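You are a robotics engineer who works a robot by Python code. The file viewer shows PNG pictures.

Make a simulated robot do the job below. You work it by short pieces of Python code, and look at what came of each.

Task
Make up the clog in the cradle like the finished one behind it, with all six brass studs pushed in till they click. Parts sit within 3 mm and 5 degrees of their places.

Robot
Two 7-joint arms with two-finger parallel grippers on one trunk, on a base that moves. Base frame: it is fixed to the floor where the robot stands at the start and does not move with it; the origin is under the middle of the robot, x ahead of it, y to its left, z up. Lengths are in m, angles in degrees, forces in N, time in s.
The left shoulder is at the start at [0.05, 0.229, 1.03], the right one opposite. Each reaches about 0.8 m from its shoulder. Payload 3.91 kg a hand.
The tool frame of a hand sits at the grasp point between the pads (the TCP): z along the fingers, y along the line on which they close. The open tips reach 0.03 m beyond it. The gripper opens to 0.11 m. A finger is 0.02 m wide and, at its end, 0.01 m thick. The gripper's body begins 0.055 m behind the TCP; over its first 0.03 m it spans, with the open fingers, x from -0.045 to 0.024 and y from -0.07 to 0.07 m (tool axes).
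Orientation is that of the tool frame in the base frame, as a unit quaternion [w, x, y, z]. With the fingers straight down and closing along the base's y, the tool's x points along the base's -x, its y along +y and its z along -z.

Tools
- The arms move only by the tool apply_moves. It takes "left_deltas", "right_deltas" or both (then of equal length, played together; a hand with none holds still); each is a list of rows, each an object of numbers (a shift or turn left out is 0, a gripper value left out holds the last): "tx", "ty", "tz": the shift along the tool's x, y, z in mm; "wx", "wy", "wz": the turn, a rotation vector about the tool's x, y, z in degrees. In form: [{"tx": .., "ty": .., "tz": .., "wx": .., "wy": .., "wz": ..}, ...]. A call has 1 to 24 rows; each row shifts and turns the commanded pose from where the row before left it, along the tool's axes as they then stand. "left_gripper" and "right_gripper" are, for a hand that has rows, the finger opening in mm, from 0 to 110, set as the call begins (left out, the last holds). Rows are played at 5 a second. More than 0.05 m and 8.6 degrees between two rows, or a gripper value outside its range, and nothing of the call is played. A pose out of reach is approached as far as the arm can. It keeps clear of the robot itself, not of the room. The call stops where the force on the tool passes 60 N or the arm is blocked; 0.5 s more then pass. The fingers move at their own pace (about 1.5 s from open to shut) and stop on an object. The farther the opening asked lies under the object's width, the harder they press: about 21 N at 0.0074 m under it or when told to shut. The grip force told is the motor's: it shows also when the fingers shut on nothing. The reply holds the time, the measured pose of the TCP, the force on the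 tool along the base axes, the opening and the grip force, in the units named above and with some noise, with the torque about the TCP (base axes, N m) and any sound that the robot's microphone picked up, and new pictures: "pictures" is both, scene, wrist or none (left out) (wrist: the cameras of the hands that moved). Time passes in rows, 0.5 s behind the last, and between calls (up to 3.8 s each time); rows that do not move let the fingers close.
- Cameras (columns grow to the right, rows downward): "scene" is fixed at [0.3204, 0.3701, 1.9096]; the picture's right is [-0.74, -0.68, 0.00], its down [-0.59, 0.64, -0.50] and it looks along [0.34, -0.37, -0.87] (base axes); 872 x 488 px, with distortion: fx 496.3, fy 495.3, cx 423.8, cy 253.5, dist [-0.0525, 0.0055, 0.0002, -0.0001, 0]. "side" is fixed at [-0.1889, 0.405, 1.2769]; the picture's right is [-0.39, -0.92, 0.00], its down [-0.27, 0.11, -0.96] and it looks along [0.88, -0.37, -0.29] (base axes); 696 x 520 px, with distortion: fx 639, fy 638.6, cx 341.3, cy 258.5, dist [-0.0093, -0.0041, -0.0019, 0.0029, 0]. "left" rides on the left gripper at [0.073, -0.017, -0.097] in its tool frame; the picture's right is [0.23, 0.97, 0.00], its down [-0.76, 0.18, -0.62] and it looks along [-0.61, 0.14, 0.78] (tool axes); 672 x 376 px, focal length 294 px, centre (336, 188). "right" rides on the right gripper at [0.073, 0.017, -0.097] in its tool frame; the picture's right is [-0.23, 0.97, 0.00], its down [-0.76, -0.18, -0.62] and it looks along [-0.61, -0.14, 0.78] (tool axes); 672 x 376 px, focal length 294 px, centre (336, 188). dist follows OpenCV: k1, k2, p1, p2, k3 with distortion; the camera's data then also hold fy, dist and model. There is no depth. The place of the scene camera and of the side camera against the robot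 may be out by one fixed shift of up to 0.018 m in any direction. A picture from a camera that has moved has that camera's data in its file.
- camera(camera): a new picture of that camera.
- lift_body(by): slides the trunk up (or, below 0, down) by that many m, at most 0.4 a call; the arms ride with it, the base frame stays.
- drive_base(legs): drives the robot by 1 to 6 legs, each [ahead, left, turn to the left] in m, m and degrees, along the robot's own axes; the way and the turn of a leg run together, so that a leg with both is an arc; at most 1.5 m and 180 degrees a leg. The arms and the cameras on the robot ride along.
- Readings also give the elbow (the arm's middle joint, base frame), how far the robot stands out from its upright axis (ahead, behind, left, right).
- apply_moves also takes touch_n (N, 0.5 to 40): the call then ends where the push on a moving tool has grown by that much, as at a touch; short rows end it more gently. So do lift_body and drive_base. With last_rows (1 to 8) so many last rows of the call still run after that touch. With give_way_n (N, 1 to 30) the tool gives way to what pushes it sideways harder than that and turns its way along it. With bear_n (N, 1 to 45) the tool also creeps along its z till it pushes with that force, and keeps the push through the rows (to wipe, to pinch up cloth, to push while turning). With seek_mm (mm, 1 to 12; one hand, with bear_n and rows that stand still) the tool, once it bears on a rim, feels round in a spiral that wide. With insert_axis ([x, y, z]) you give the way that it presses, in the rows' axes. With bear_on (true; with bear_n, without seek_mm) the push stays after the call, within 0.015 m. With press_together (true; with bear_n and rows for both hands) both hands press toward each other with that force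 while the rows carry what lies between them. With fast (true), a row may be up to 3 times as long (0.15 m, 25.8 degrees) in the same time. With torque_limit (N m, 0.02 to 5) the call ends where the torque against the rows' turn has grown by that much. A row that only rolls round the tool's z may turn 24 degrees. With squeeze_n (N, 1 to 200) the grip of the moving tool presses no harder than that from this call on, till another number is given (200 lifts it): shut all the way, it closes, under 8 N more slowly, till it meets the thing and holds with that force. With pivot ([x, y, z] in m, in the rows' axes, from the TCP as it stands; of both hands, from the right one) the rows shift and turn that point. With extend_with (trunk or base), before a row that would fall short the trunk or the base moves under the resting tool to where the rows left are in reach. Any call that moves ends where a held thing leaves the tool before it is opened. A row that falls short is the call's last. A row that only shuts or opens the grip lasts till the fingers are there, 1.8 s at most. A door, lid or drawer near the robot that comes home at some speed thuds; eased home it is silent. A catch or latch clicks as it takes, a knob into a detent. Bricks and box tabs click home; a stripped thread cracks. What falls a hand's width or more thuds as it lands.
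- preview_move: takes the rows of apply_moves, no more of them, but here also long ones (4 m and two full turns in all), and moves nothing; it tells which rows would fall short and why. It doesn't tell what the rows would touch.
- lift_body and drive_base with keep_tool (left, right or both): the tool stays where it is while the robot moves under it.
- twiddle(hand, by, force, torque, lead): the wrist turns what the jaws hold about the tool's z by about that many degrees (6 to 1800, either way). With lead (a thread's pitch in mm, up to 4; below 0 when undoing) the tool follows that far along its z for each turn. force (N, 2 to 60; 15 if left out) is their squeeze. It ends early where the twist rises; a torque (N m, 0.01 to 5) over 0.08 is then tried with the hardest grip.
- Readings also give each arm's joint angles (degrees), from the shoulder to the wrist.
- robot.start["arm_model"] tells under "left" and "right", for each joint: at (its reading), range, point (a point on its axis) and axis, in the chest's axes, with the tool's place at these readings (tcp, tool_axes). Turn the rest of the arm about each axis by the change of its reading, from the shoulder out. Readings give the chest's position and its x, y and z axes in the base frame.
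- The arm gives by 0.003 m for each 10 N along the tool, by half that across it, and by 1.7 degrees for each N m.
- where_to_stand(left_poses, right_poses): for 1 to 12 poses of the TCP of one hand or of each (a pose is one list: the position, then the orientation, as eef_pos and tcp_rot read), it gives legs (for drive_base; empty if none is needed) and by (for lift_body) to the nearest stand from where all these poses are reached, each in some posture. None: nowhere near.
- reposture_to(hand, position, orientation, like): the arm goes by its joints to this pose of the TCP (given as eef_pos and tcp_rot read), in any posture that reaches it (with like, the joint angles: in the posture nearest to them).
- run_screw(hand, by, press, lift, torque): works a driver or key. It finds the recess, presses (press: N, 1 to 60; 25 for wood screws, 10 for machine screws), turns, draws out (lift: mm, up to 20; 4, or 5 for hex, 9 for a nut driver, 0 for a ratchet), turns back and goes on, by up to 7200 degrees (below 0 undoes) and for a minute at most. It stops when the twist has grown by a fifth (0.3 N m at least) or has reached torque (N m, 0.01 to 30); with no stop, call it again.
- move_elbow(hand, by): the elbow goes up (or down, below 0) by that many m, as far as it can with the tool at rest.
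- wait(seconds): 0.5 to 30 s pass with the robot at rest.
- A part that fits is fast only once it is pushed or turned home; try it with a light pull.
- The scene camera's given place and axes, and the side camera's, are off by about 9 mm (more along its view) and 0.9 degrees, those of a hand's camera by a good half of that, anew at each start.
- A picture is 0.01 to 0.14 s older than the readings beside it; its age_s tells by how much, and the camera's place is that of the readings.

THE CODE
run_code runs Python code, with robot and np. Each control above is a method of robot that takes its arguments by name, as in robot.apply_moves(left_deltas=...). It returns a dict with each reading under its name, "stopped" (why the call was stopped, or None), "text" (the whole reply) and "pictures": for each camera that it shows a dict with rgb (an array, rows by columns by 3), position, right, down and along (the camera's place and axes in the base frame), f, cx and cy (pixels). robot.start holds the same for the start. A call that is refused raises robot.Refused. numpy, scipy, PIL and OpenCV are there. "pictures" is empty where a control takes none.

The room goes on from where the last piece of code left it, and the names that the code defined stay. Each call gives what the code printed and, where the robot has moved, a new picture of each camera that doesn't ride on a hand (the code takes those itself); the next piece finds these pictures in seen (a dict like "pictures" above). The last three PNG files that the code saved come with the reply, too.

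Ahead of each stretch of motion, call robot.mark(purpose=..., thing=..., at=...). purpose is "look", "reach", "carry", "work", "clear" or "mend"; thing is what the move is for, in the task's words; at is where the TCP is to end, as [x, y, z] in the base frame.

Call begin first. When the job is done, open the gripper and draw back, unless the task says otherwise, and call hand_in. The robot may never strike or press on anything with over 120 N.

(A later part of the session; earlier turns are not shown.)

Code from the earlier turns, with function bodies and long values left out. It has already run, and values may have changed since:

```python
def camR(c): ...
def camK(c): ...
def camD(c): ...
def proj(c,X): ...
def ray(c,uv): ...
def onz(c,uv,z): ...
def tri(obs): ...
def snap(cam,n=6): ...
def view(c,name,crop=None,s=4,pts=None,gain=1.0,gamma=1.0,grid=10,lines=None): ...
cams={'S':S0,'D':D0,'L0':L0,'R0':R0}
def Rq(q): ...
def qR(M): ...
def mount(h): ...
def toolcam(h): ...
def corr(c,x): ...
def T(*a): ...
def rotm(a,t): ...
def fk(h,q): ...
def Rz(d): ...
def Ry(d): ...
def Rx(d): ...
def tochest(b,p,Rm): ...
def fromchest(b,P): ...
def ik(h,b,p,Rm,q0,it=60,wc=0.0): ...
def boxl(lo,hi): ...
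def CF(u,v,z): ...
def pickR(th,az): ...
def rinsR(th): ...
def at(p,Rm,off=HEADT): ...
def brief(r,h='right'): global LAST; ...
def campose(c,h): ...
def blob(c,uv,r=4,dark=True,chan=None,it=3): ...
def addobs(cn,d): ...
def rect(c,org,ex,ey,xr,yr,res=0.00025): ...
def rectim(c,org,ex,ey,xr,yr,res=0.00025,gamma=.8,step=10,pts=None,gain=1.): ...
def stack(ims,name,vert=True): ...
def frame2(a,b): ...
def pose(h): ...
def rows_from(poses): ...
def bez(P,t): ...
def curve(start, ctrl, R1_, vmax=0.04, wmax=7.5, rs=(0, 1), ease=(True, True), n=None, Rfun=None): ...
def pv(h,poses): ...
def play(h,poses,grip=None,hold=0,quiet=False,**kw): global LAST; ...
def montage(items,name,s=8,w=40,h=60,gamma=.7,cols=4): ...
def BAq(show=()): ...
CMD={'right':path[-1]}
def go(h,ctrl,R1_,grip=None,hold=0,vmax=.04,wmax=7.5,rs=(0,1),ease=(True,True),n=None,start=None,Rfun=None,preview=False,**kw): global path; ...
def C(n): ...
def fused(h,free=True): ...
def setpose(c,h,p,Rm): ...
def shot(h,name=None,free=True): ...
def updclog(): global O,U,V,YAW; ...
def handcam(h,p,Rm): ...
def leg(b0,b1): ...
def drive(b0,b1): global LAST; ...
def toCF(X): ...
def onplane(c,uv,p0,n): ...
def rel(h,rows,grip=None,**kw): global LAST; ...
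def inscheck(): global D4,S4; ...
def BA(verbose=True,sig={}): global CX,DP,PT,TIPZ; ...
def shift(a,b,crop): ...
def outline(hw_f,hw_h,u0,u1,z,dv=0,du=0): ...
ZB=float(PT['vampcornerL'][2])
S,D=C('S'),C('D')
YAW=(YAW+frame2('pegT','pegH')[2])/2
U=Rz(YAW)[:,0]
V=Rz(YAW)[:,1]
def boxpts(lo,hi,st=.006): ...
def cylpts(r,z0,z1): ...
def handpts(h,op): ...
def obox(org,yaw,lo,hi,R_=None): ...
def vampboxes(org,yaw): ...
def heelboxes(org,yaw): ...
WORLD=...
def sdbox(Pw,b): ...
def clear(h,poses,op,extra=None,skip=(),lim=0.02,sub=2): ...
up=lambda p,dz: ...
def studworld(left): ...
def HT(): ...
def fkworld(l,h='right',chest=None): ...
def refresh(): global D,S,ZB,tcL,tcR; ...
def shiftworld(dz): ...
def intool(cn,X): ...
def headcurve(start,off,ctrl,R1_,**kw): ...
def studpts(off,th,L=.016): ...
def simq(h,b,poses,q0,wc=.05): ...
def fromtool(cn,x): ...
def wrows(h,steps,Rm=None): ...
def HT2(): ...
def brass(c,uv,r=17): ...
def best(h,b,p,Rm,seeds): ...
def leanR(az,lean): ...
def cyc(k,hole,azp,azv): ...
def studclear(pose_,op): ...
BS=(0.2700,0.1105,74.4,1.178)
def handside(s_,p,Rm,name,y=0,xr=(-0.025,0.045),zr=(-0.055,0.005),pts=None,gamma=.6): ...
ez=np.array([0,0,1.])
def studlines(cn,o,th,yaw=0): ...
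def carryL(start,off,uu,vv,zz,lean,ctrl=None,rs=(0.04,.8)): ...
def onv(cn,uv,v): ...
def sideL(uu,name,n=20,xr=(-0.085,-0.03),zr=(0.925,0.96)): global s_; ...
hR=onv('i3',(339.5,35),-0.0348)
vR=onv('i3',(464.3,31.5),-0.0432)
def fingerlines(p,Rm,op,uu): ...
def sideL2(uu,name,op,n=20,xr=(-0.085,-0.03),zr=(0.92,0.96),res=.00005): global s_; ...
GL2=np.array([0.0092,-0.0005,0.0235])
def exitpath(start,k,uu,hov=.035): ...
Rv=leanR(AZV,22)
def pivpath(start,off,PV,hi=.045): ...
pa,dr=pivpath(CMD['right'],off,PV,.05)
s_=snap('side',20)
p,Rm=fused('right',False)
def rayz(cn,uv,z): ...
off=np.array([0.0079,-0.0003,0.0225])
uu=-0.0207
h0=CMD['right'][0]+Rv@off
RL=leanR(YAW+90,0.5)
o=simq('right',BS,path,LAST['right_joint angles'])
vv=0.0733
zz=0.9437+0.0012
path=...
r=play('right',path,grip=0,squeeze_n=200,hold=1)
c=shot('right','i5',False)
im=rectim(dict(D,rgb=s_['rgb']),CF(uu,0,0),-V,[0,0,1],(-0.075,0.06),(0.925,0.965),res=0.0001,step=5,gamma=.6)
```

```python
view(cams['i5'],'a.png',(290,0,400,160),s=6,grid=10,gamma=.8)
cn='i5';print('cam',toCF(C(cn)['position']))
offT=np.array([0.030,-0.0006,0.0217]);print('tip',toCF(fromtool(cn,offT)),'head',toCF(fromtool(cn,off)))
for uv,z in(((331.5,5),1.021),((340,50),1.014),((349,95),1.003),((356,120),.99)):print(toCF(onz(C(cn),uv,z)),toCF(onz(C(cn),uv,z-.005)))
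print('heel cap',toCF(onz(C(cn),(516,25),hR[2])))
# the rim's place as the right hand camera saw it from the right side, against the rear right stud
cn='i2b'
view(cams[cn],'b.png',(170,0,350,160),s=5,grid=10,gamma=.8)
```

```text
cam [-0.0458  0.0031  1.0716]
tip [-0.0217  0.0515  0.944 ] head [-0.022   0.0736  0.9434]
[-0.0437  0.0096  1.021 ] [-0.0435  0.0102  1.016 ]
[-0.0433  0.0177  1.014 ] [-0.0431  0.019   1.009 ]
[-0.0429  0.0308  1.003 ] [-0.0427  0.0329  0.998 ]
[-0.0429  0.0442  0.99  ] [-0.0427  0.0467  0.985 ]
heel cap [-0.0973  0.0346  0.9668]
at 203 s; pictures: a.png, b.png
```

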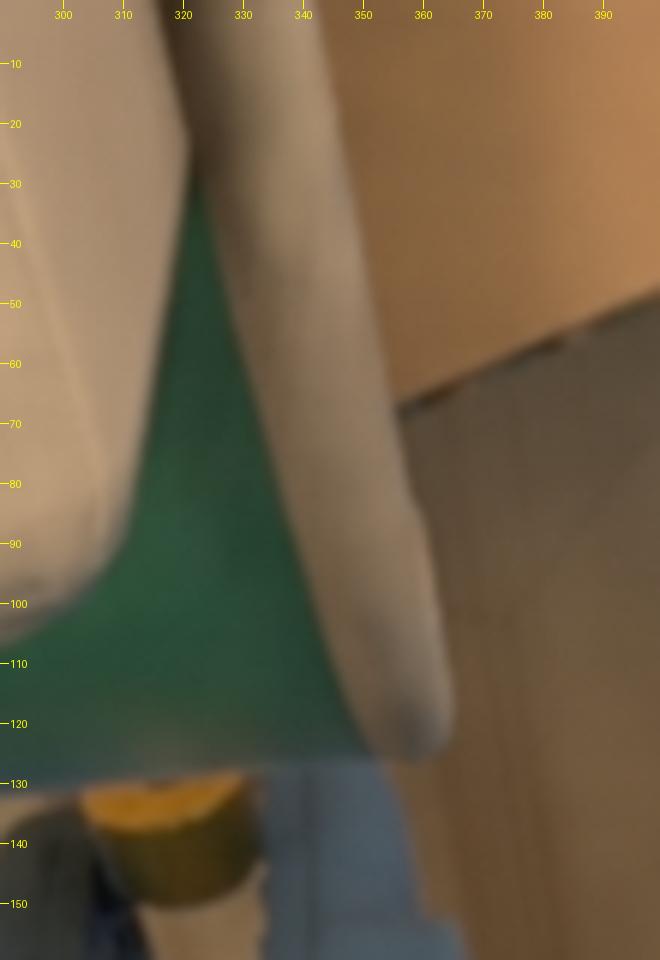

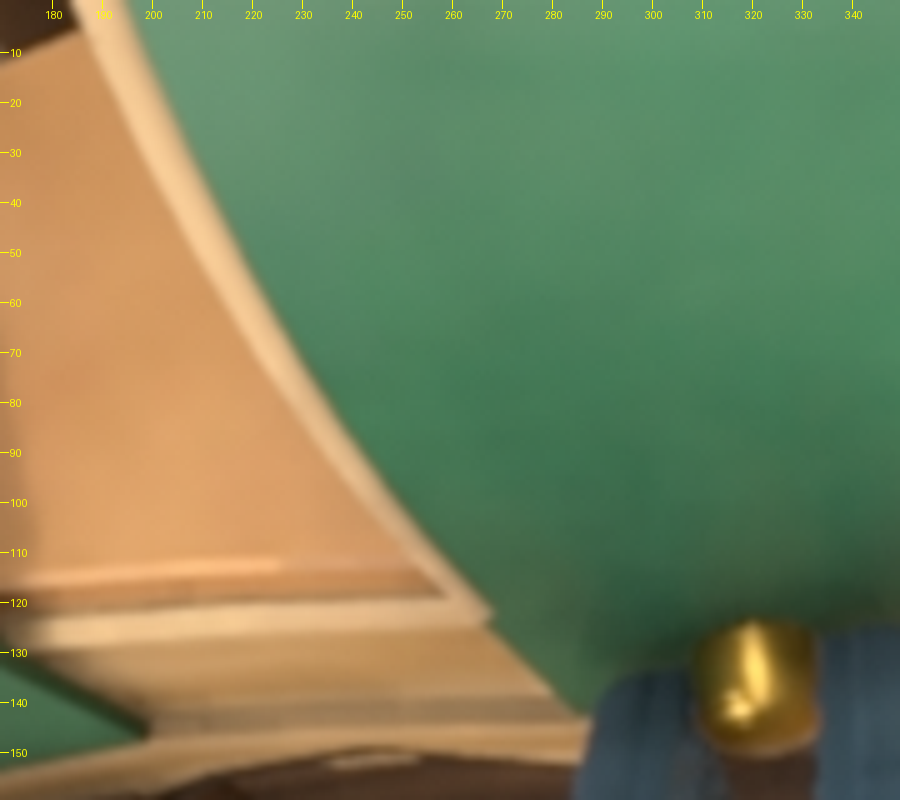

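```python
print('right rim/edge in i2b',toCF(onz(C('i2b'),(284.5,142.5),0.933)),toCF(onz(C('i2b'),(263.5,120.5),vR[2])),'stud',toCF(onz(C('i2b'),(320.3,137),0.9435)))
p,Rm=fused('right',False);CMD['right']=(p,RL);h0=p+RL@off
RL2=leanR(YAW+90,2)
pa=headcurve(CMD['right'],off,[h0+U*0.0003-V*0.002-ez*0.001],RL2,n=2,ease=(False,False))
r=play('right',pa,hold=1);CMD['right']=pa[-1]
c=shot('right','i5b',False)
view(c,'a.png',(290,0,400,160),s=6,grid=10,gamma=.8)
sideL2(uu,'b.png',12.5,n=30,xr=(-0.095,-0.04),zr=(0.925,0.965))
```

```text
right rim/edge in i2b [-0.0425 -0.0442  0.933 ] [-0.0427 -0.0432  0.9612] stud [-0.0204 -0.0494  0.9435]
t 203.3 stopped: None | pos [0.7106 0.4811 0.9664] err mm [2.2 0.6 1.2] rot err [-0.01 -0.06  0.07]
   F [0.0, -0.4, -0.1] T [-0.01, 0.03, 0.0] open 0.0122 grip 21.5 q [93.0, 60.2, -99.1, 98.0, -90.3, 81.6, -154.4] elbow [0.8027, 0.186, 1.1911]
   {"right joints allow a turn about the tool's z of": [320.0, -10.0], 'chest position': [0.2705, 0.1116, 1.1856]}
at 203 s; pictures: scene, side, a.png, b.png
```

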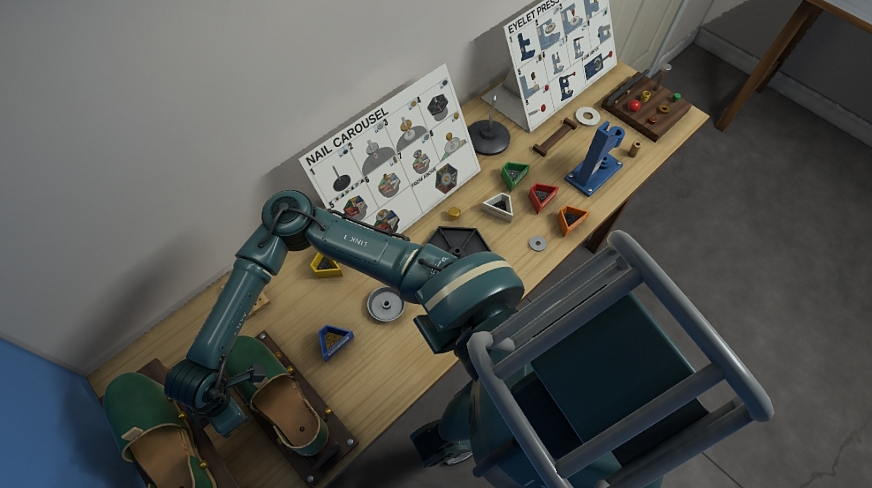

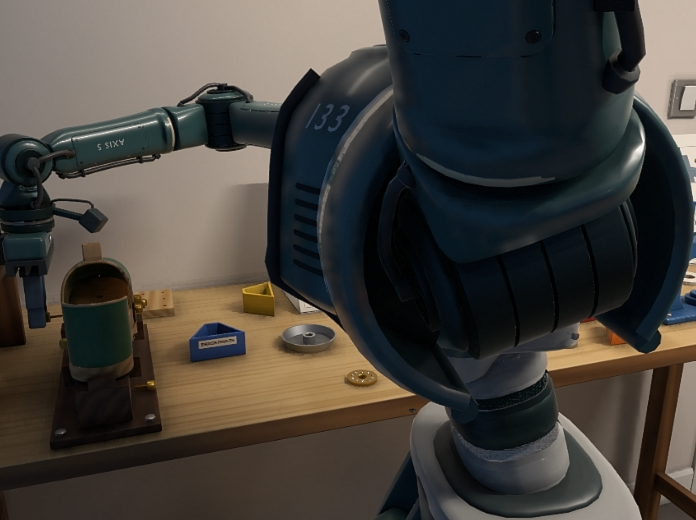

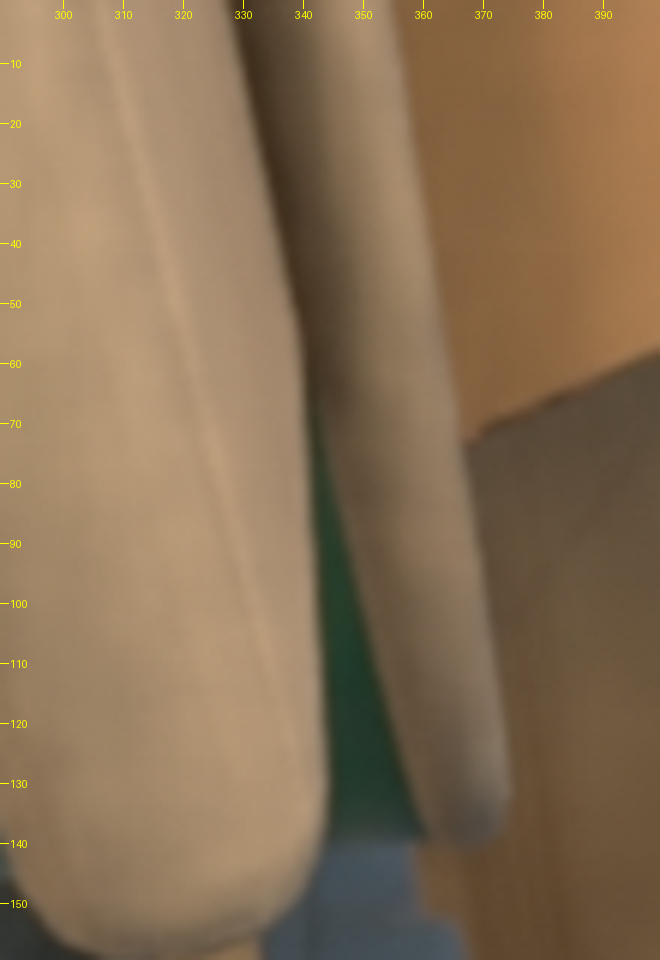

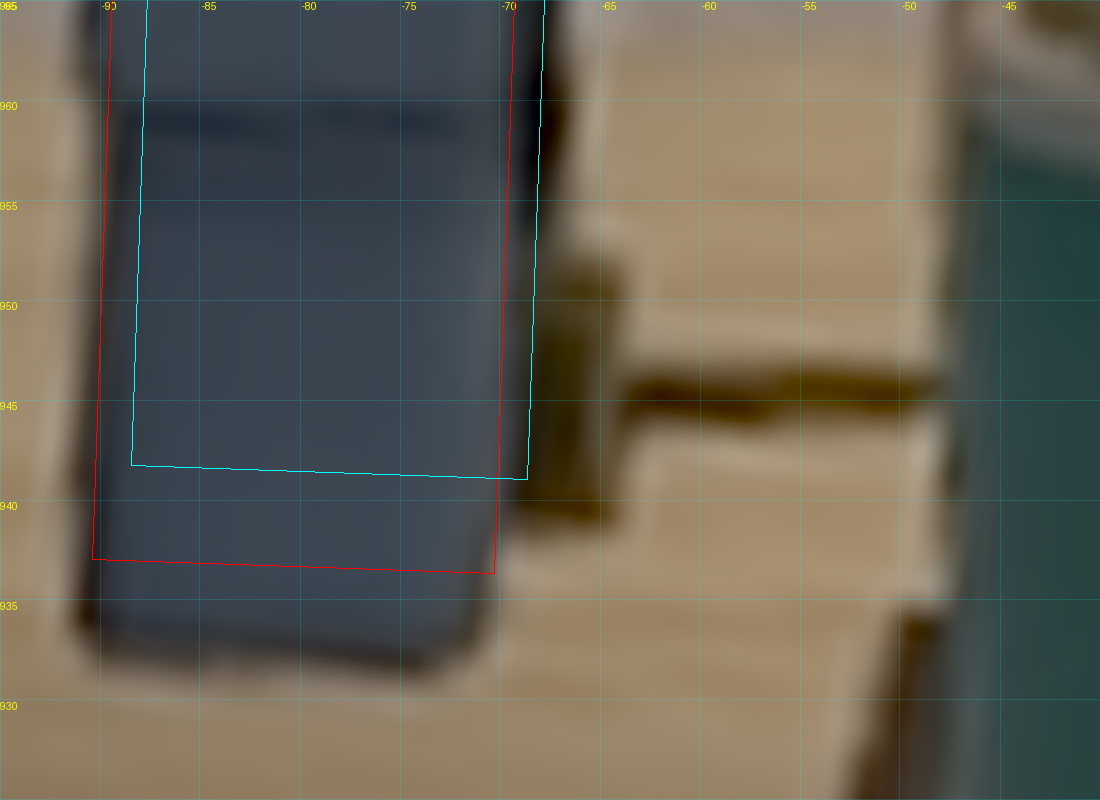

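```python
def rimu(cn,pts):
    us=[toCF(onz(C(cn),uv,z))[0] for uv,z in pts];tip=toCF(fromtool(cn,offT))
    print('rim u',np.round(us,4),'tip',tip,'hole-tip mm',round(1000*(np.mean(us)+0.0220-tip[0]),2))
rimu('i5',[((339.5,50),1.014),((350,95),1.003),((356.5,118),.99)])
rimu('i5b',[((355.3,80),1.012),((361.3,110),1.003),((366.5,132),.99)])
```

```text
rim u [-0.0433 -0.0431 -0.0432] tip [-0.0217  0.0515  0.944 ] hole-tip mm 0.52
rim u [-0.0424 -0.0425 -0.0428] tip [-0.0192  0.0494  0.9437] hole-tip mm -1.32
at 203 s; pictures: none, as the robot has not moved
```

```python
r=rel('right',wrows('right',[(-0.5,0.2,-0.8),(-0.4,0,-0.7)],RL2)+[dict(tx=0)]*2)
c=shot('right','i5c',False)
view(c,'a.png',(290,0,400,160),s=6,grid=10,gamma=.8)
sideL2(uu,'b.png',12.5,n=30,xr=(-0.095,-0.04),zr=(0.925,0.965))
def rimfit(cn,rows):
    # rear (right-hand) edge of the vamp's rim against the bench, at given picture rows
    img=cams[cn]['rgb'].astype(float).mean(2);out=[]
    for v_,(a_,b_) in rows:
        g=np.gradient(img[v_-1:v_+2,a_:b_].mean(0));i=np.argmin(g);w=np.clip(-g[max(i-2,0):i+3],0,None);out.append((a_+(w*np.arange(max(i-2,0),max(i-2,0)+len(w))).sum()/w.sum(),v_))
    return out
for cn,rows in(('i5',[(v_,(352,372)) for v_ in(90,100,110)]),('i5b',[(v_,(360,380)) for v_ in(100,110,120)]),('i5c',[(v_,(355,380)) for v_ in(100,110,120)])):
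    e=rimfit(cn,rows);us=[toCF(onz(C(cn),uv,1.002))[0] for uv in e];print(cn,np.round(e,1).tolist(),'edge-tip mm',np.round(1000*(np.array(us)-toCF(fromtool(cn,offT))[0]),2))
```

```text
t 204.2 stopped: None | pos [0.7094 0.4801 0.9645] CF [-0.0212  0.0784  0.9645]
   F [-0.8, 0.1, -0.1] T [0.0, -0.03, 0.01] open 0.0122 grip 20.6 q [92.7, 60.2, -99.1, 98.1, -90.4, 81.3, -154.3]
   {'chest position': [0.2705, 0.1117, 1.1856]}
i5 [[360.8, 90.0], [362.5, 100.0], [364.1, 110.0]] edge-tip mm [-24.14 -24.13 -24.11]
i5b [[370.5, 100.0], [372.0, 110.0], [373.7, 120.0]] edge-tip mm [-25.84 -25.83 -25.88]
i5c [[367.5, 100.0], [369.2, 110.0], [370.9, 120.0]] edge-tip mm [-25.02 -25.05 -25.07]
at 204 s; pictures: scene, side, a.png, b.png
```

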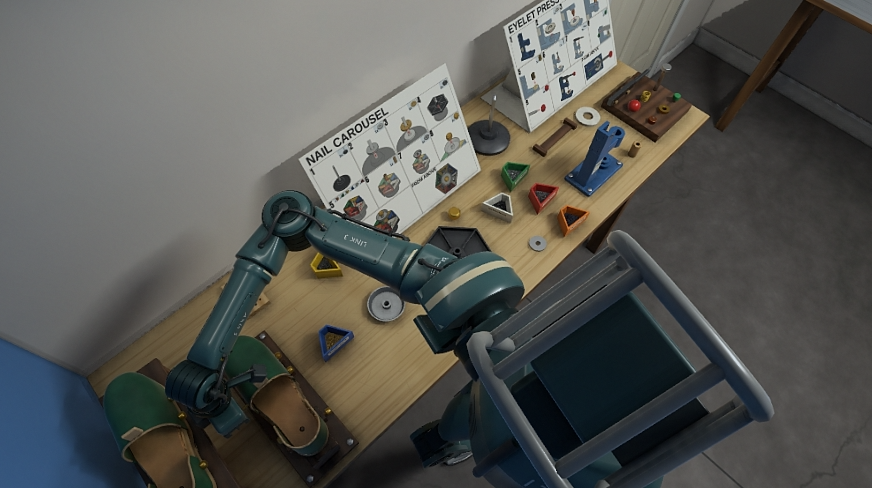

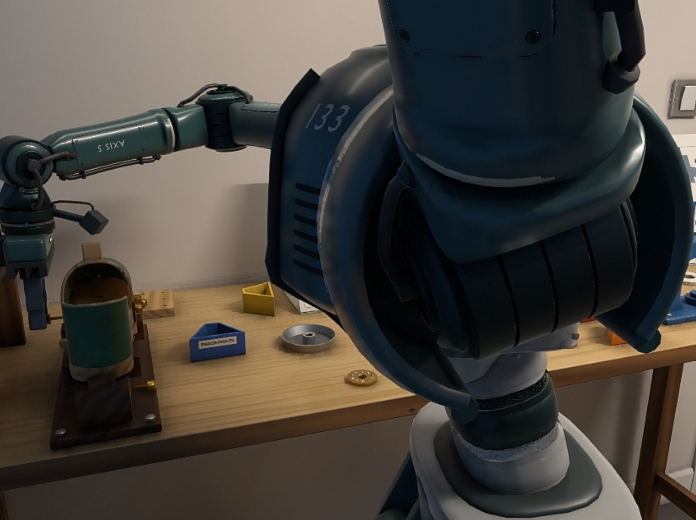

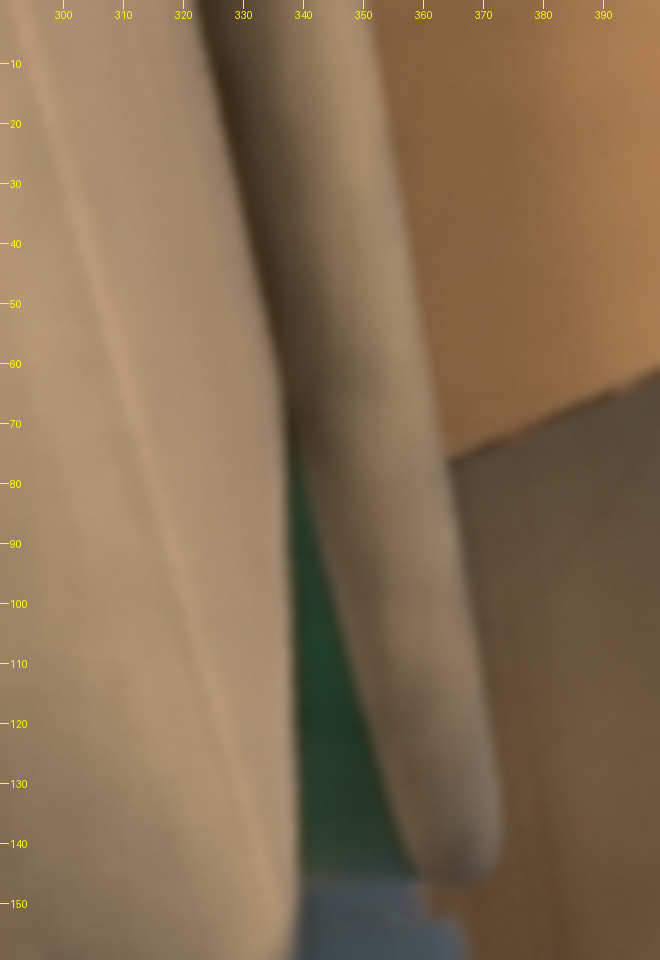

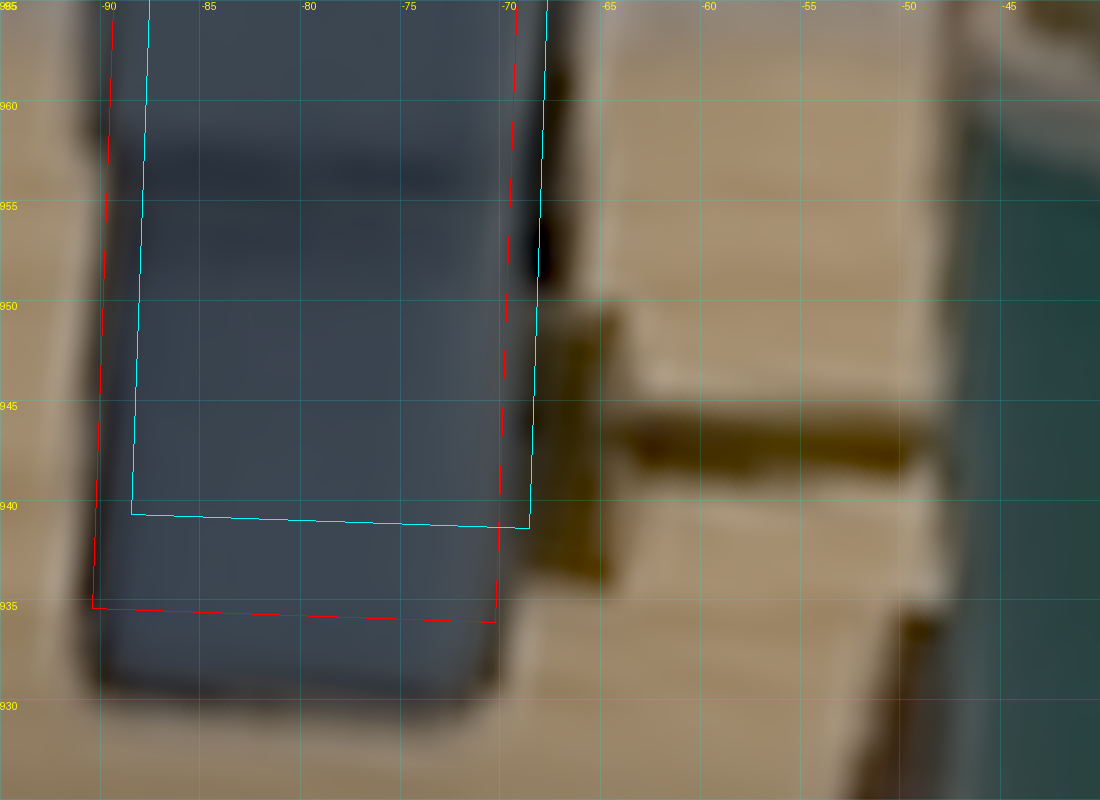

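```python
robot.mark(purpose='work',thing='fifth brass stud, push in till it clicks',at=[round(float(x),4) for x in at(CF(uu,.051,.9437),RL2,off)])
r=rel('right',wrows('right',[(-0.2,-0.6,0.4),(-0.1,-0.6,0.2)]+[(0,-0.6,0)]*6+[(0,-1.2,0)]*3+[(0,-1.6,0)]*5,RL2),touch_n=2.5)
c=shot('right','i5d',False)
sideL2(uu,'b.png',12.5,n=20,xr=(-0.095,-0.04),zr=(0.925,0.965))
view(s_,'a.png',(10,170,170,350),s=5.5,grid=10,gamma=.7)
```

```text
t 207.3 stopped: stopped in row 13 (right hand): the force on the tool changed by as much as was asked; the commanded pose now lies on the row's line, as far along as the tool got | pos [0.7073 0.4731 0.9637] CF [-0.0228  0.0712  0.9637]
   F [0.4, -0.4, 0.5] T [0.02, 0.0, 0.02] open 0.0122 grip 21.0 q [92.6, 61.2, -99.1, 99.9, -90.8, 81.3, -153.5]
   {'chest position': [0.2705, 0.1116, 1.1856]}
at 207 s; pictures: scene, side, b.png, a.png
```

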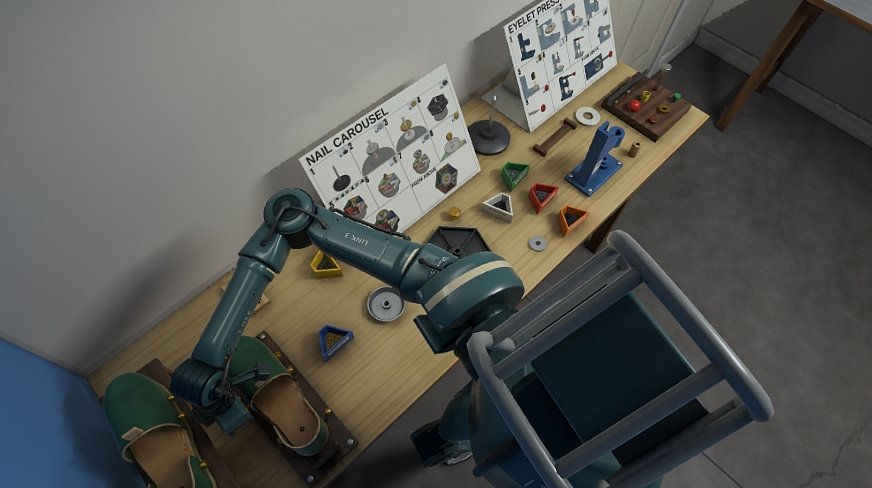

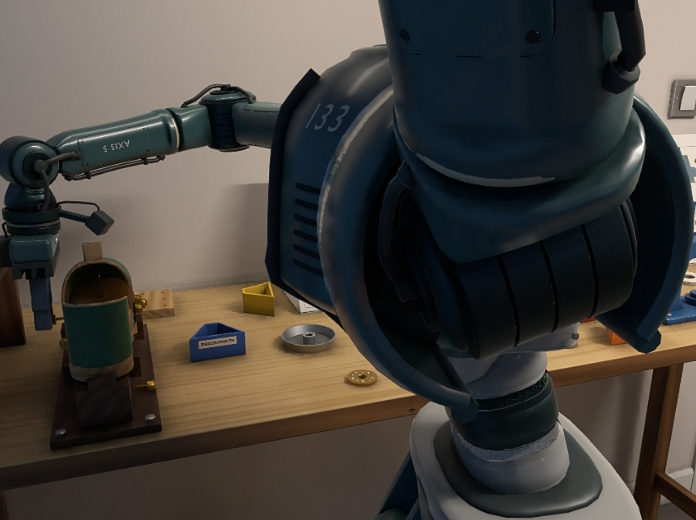

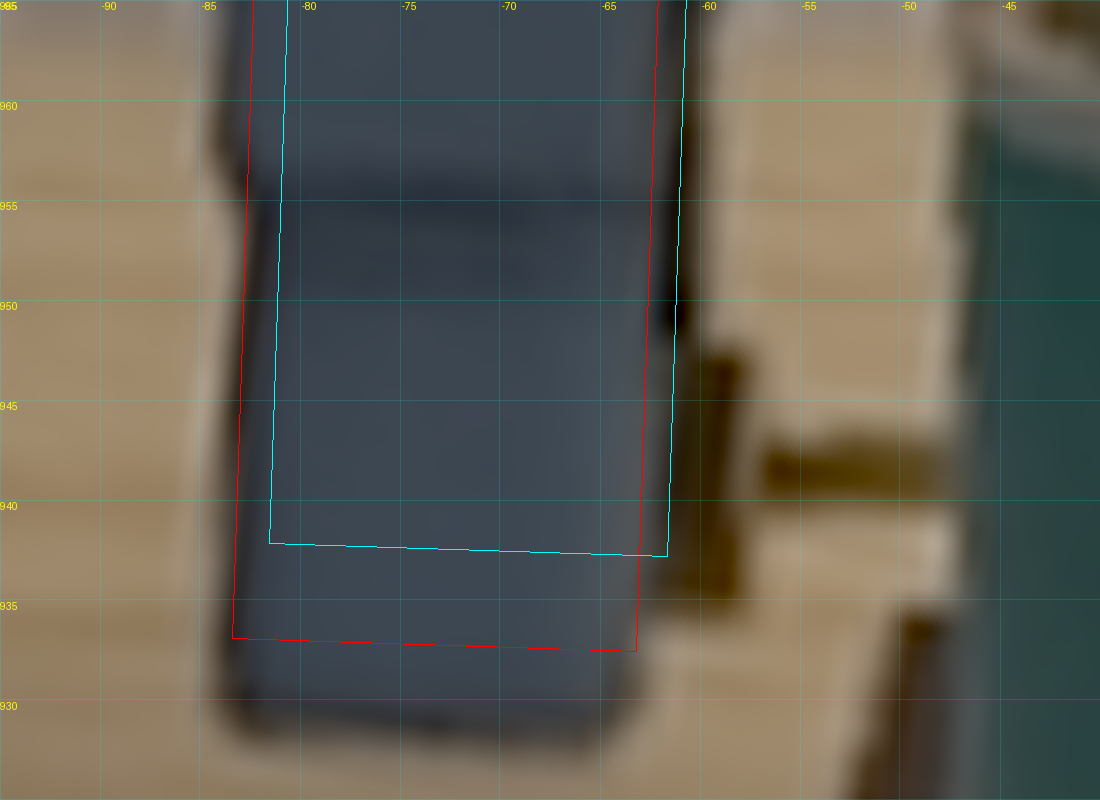

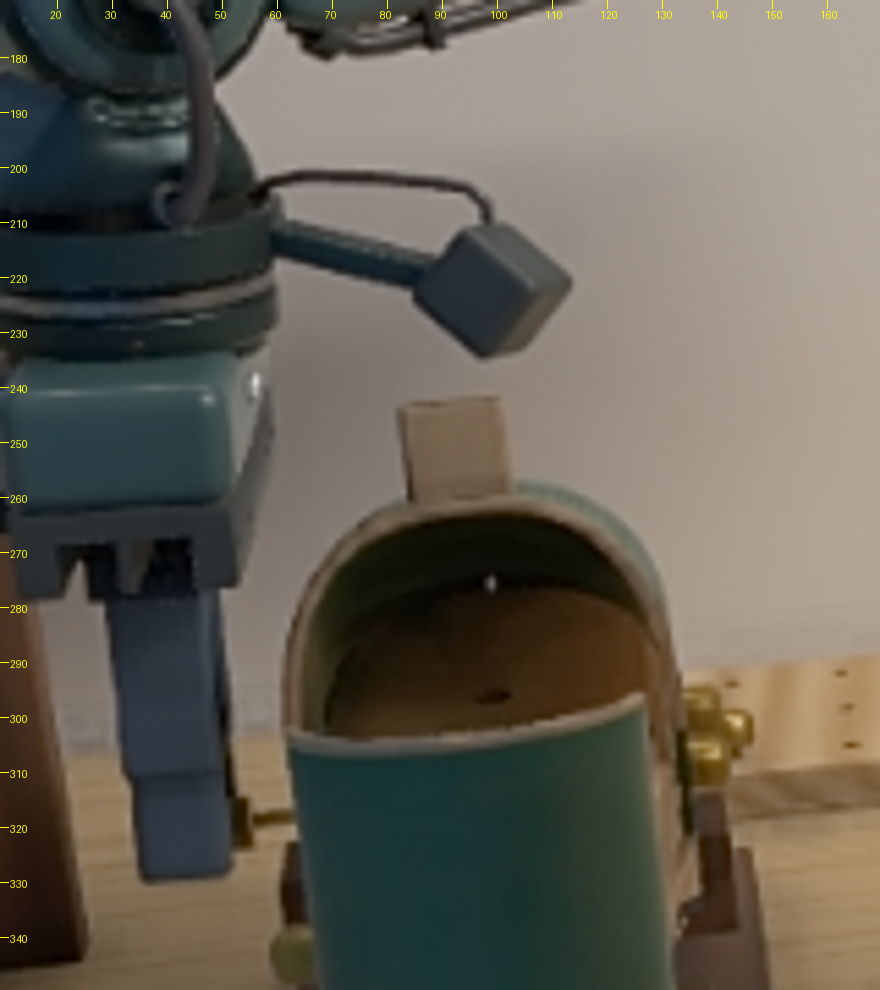

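```python
view(cams['i5d'],'a.png',(290,40,400,200),s=6,grid=10,gamma=.8)
for cn,rows in(('i5d',[(v_,(350,385)) for v_ in(120,130,140)]),):
    e=rimfit(cn,rows);us=[toCF(onz(C(cn),uv,1.002))[0] for uv in e];print(cn,np.round(e,1).tolist(),'edge-tip mm',np.round(1000*(np.array(us)-toCF(fromtool(cn,offT))[0]),2),'(aim -24.65)')
```

```text
i5d [[364.6, 120.0], [366.3, 130.0], [368.0, 140.0]] edge-tip mm [-23.53 -23.5  -23.49] (aim -24.65)
at 207 s; pictures: a.png
```

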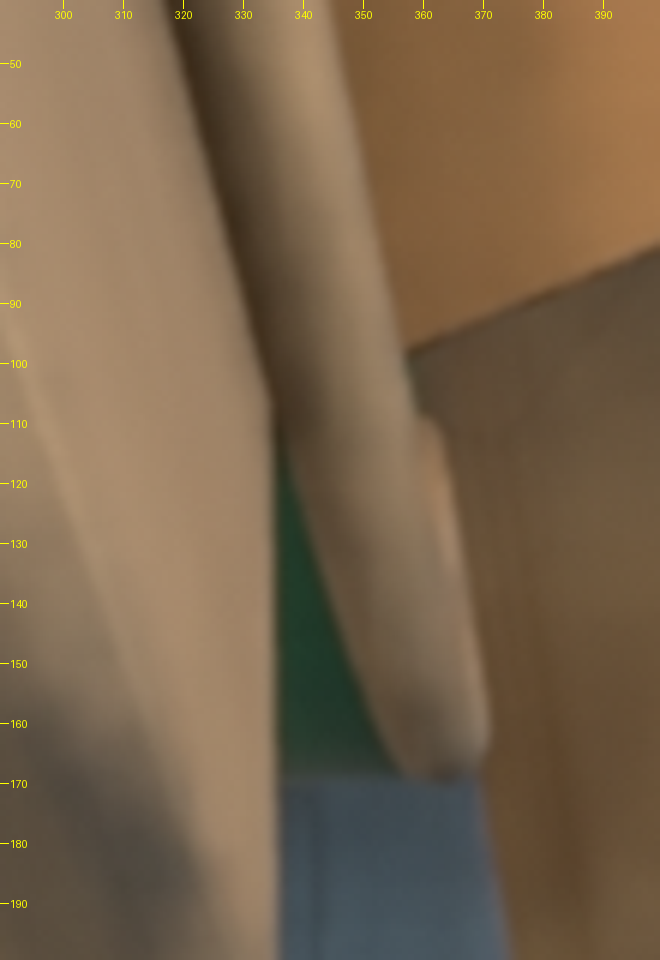

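```python
r=rel('right',wrows('right',[(0.4,0,0.7),(0.3,-0.2,0.6)]+[(0,-0.6,0)]*3+[(0,-1.2,0)]*7,RL2),touch_n=3.5)
c=shot('right','i5e',False)
sideL2(uu,'b.png',12.5,n=20,xr=(-0.095,-0.04),zr=(0.925,0.965))
view(s_,'a.png',(10,170,170,350),s=5.5,grid=10,gamma=.7)
```

```text
t 210.2 stopped: None | pos [0.7076 0.4626 0.965 ] CF [-0.0217  0.0608  0.965 ]
   F [0.2, 1.4, 0.2] T [0.02, -0.02, 0.0] open 0.0122 grip 21.1 q [92.7, 63.2, -98.9, 102.3, -91.1, 81.6, -152.9]
   {'chest position': [0.2706, 0.1119, 1.1856]}
at 210 s; pictures: scene, side, b.png, a.png
```

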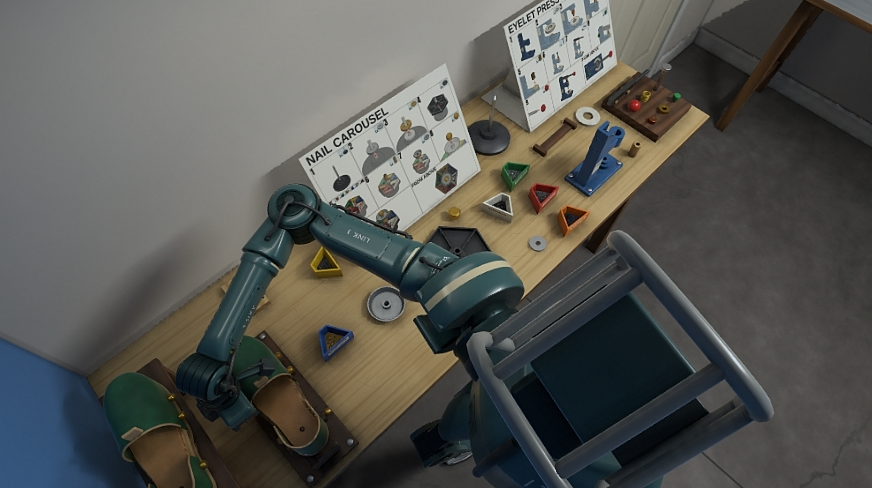

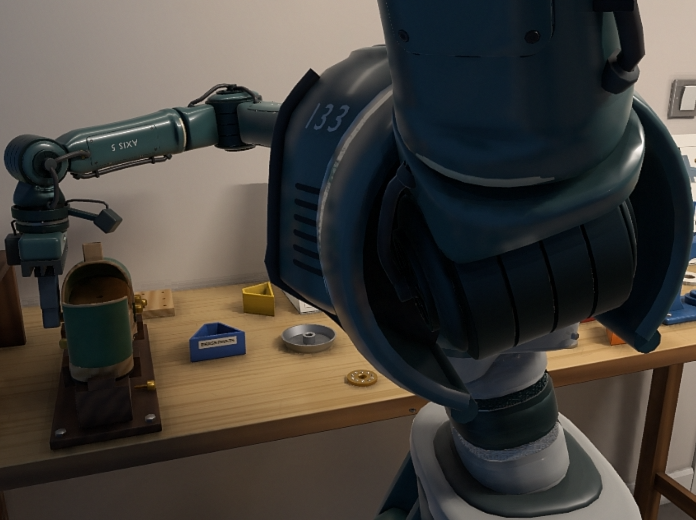

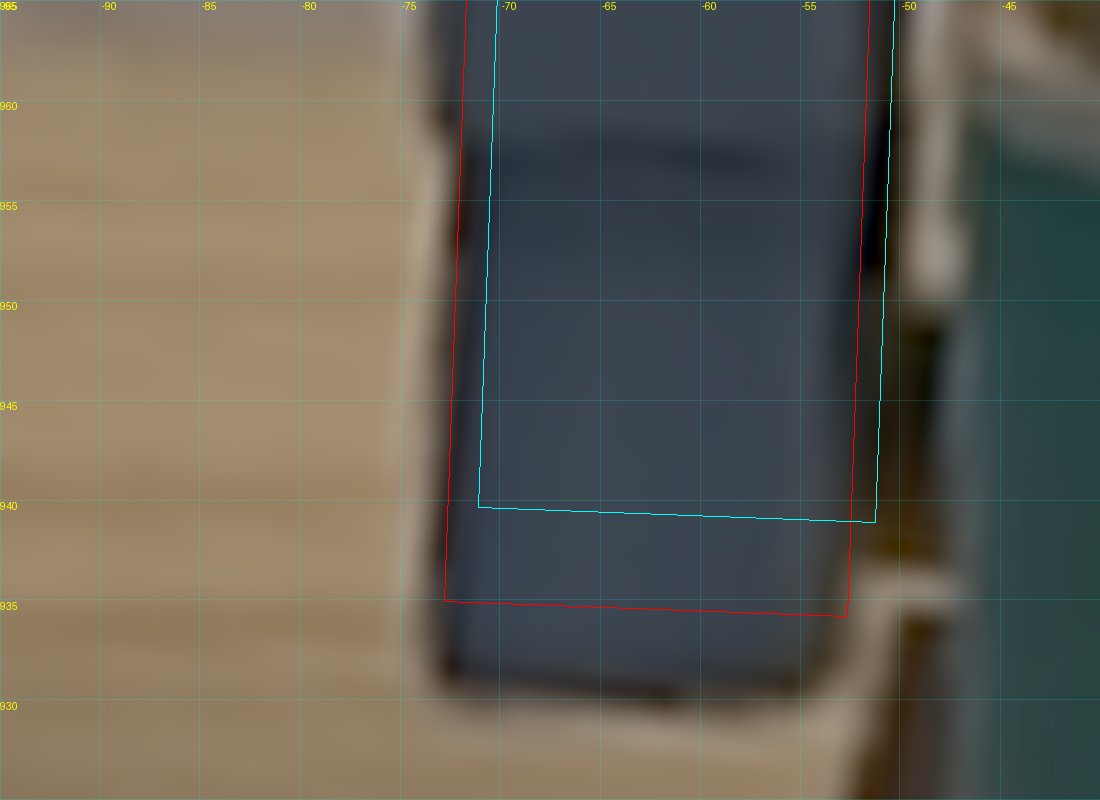

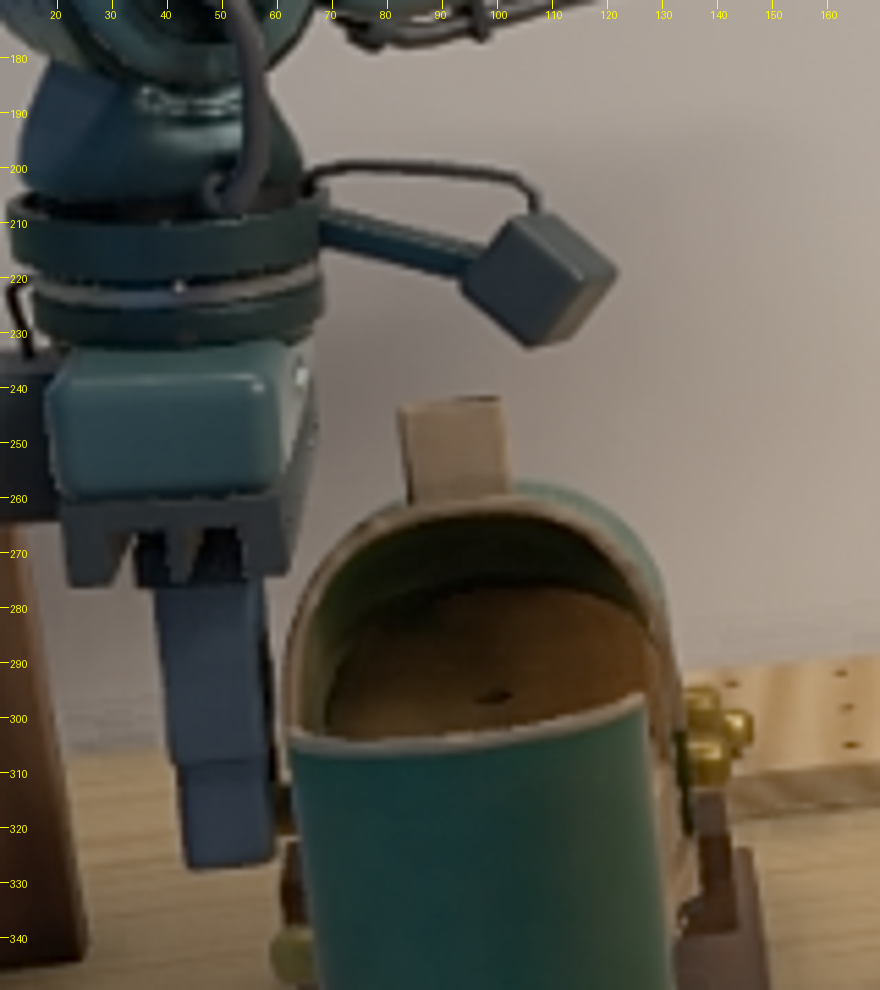

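```python
r=rel('right',wrows('right',[(0,-0.7,0)]*13,RL2),touch_n=8)
sideL2(uu,'b.png',12.5,n=20,xr=(-0.095,-0.04),zr=(0.925,0.965))
view(s_,'a.png',(10,170,170,350),s=5.5,grid=10,gamma=.7)
```

```text
t 213.0 stopped: stopped in row 11 (right hand): the force on the tool changed by as much as was asked; the commanded pose now lies on the row's line, as far along as the tool got | pos [0.708  0.4608 0.9651] CF [-0.0212  0.0591  0.9651]
   F [0.2, 3.3, -0.2] T [0.06, 0.02, 0.0] open 0.0122 grip 21.0 q [92.6, 63.6, -98.7, 103.0, -91.5, 81.5, -152.8]
   {'chest position': [0.2706, 0.1119, 1.1856], 'heard': 'snap'}
at 213 s; pictures: scene, side, b.png, a.png
```

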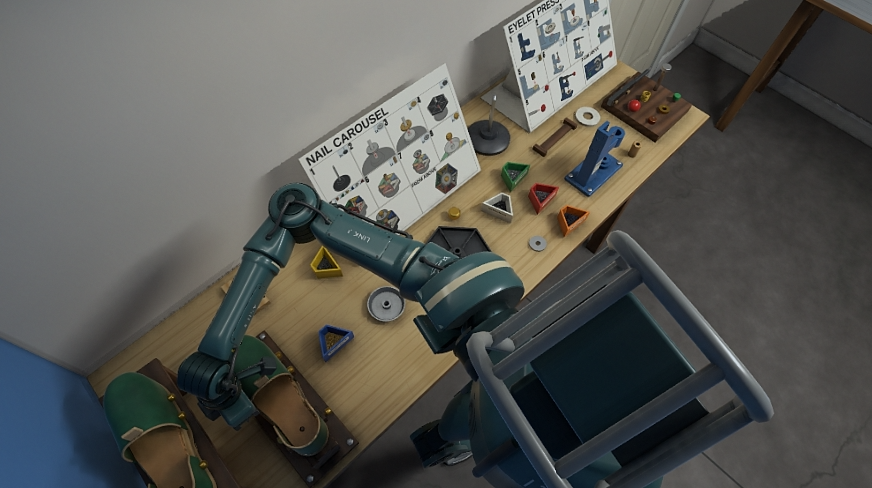

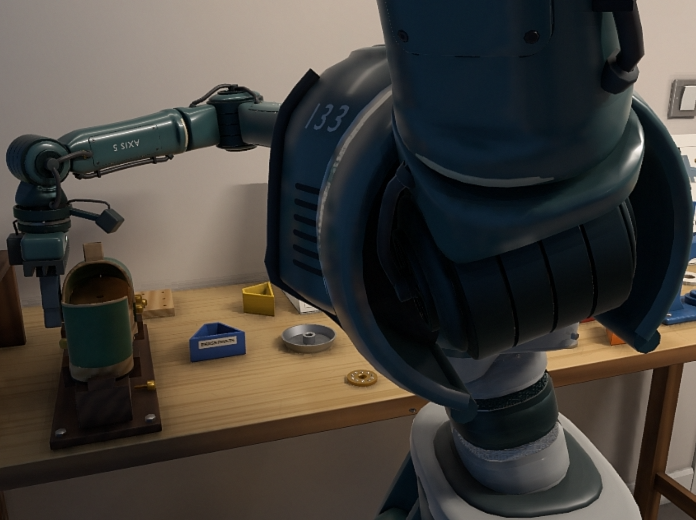

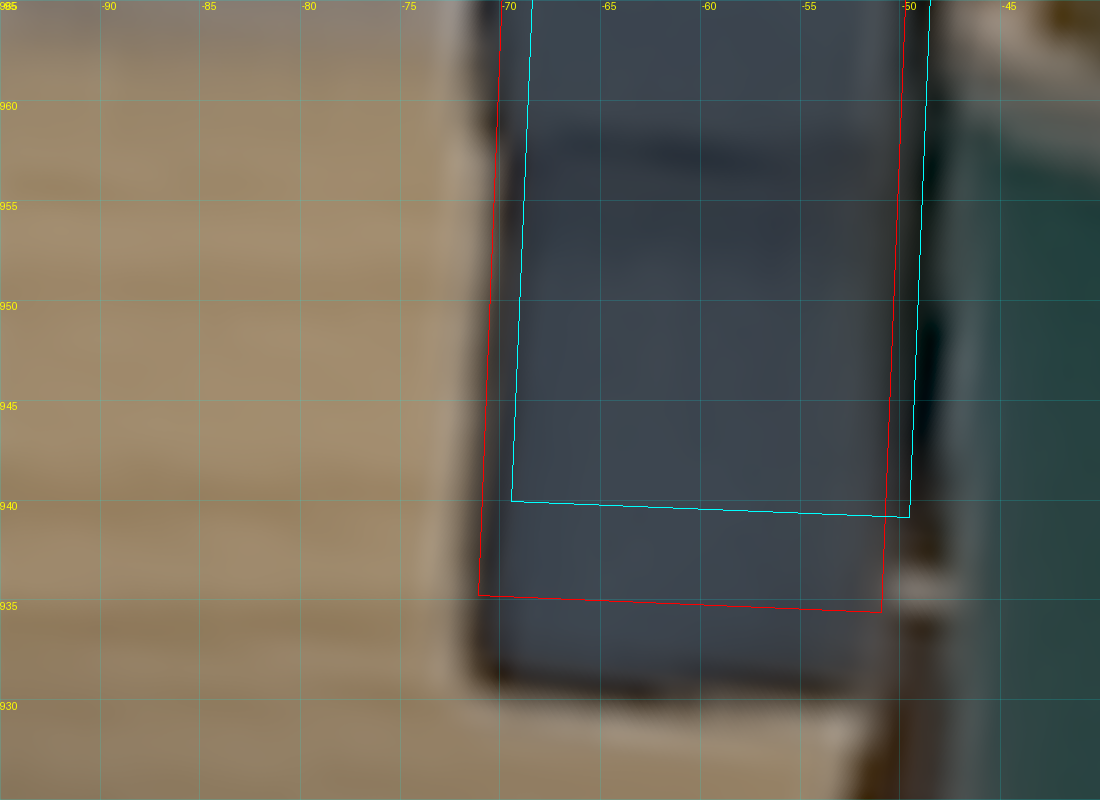

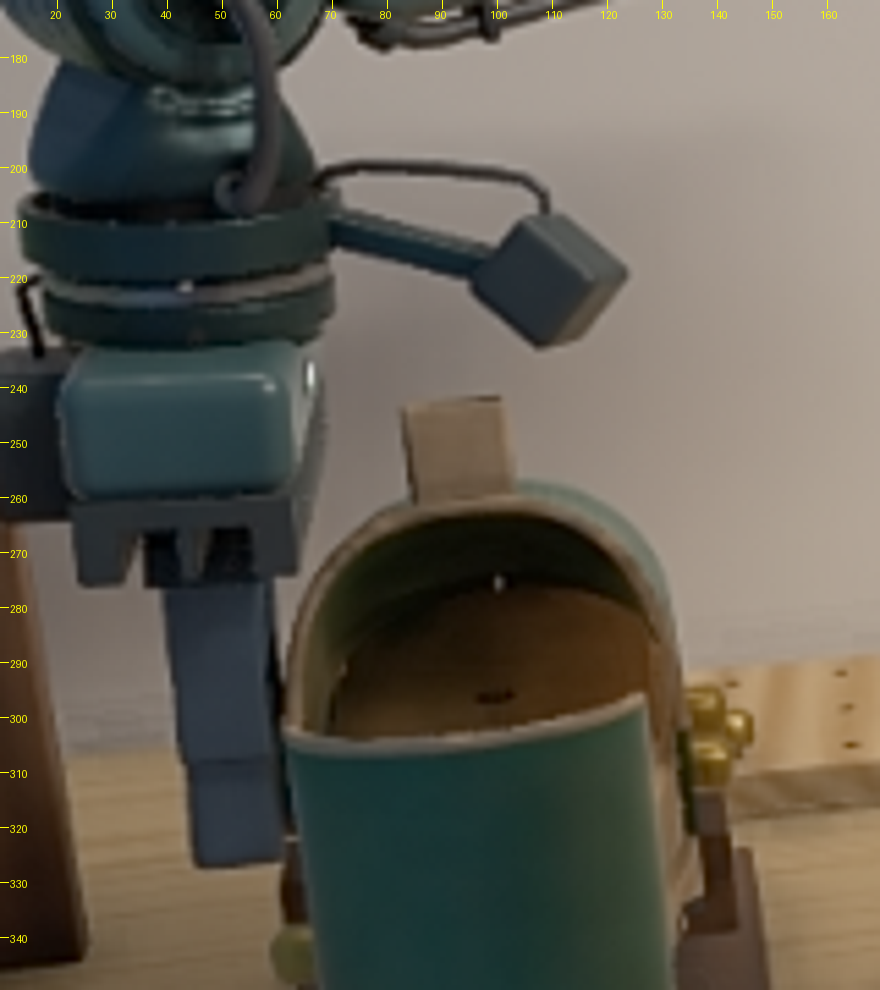

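```python
k='s1l';studworld(['s1l']);Rq_=pickR(40,46)
WORLD['in']=[obox(CF(a_,b_,.9437),YAW,(-.007,-.006,-.007),(.007,.006,.007)) for a_,b_ in((.0197,-.051),(-.0204,-.051),(-.115,.041))]
st=(fused('right',False)[0]-V*0.001,RL2)
p0=st[0];tgt=at(up(PT[k],.035),Rq_,GL2)
first=curve(st,[p0+V*0.009+ez*0.002,p0+V*0.011+ez*0.03],st[1],n=3,ease=(True,False));p1=first[-1][0]
path=first+curve(first[-1],[p1+ez*0.09+V*0.006,CF(0.09,.05,1.12),tgt+np.array([-.01,.02,.13]),tgt],Rq_,vmax=.036,wmax=7,rs=(0.2,.97),ease=(False,True))[1:]
print(len(path)-1);print(np.round([np.r_[toCF(p+R_@GL2),np.degrees(np.arccos(-R_[2,2]))] for p,R_ in path],3))
clear('right',path[1:],23,sub=3);pv('right',path)
```

```text
16
[[-0.021  0.05   0.941  2.   ]
 [-0.021  0.054  0.944  2.   ]
 [-0.021  0.058  0.954  2.   ]
 [-0.021  0.061  0.971  2.   ]
 [-0.015  0.061  1.004  2.   ]
 [ 0.004  0.056  1.031  2.25 ]
 [ 0.03   0.048  1.048  6.17 ]
 [ 0.056  0.037  1.054 10.772]
 [ 0.08   0.025  1.053 15.367]
 [ 0.102  0.012  1.048 19.941]
 [ 0.124 -0.002  1.037 24.484]
 [ 0.144 -0.016  1.021 28.986]
 [ 0.162 -0.031  0.998 33.239]
 [ 0.176 -0.044  0.971 36.656]
 [ 0.186 -0.054  0.941 39.137]
 [ 0.189 -0.058  0.92  40.   ]
 [ 0.19  -0.06   0.91  40.   ]]
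clearance mm (row): {'fing-sole': (np.float64(9.1), 0.0), 'fing-vamp': (np.float64(7.0), 0.0), 'body-vamp': (np.float64(8.5), 0.0), 'wrist-vamp': (np.float64(18.6), 0.0), 'cam-vamp': (np.float64(7.5), 0.0)}
16 rows; every row is in reach
at 213 s; pictures: scene, side
```

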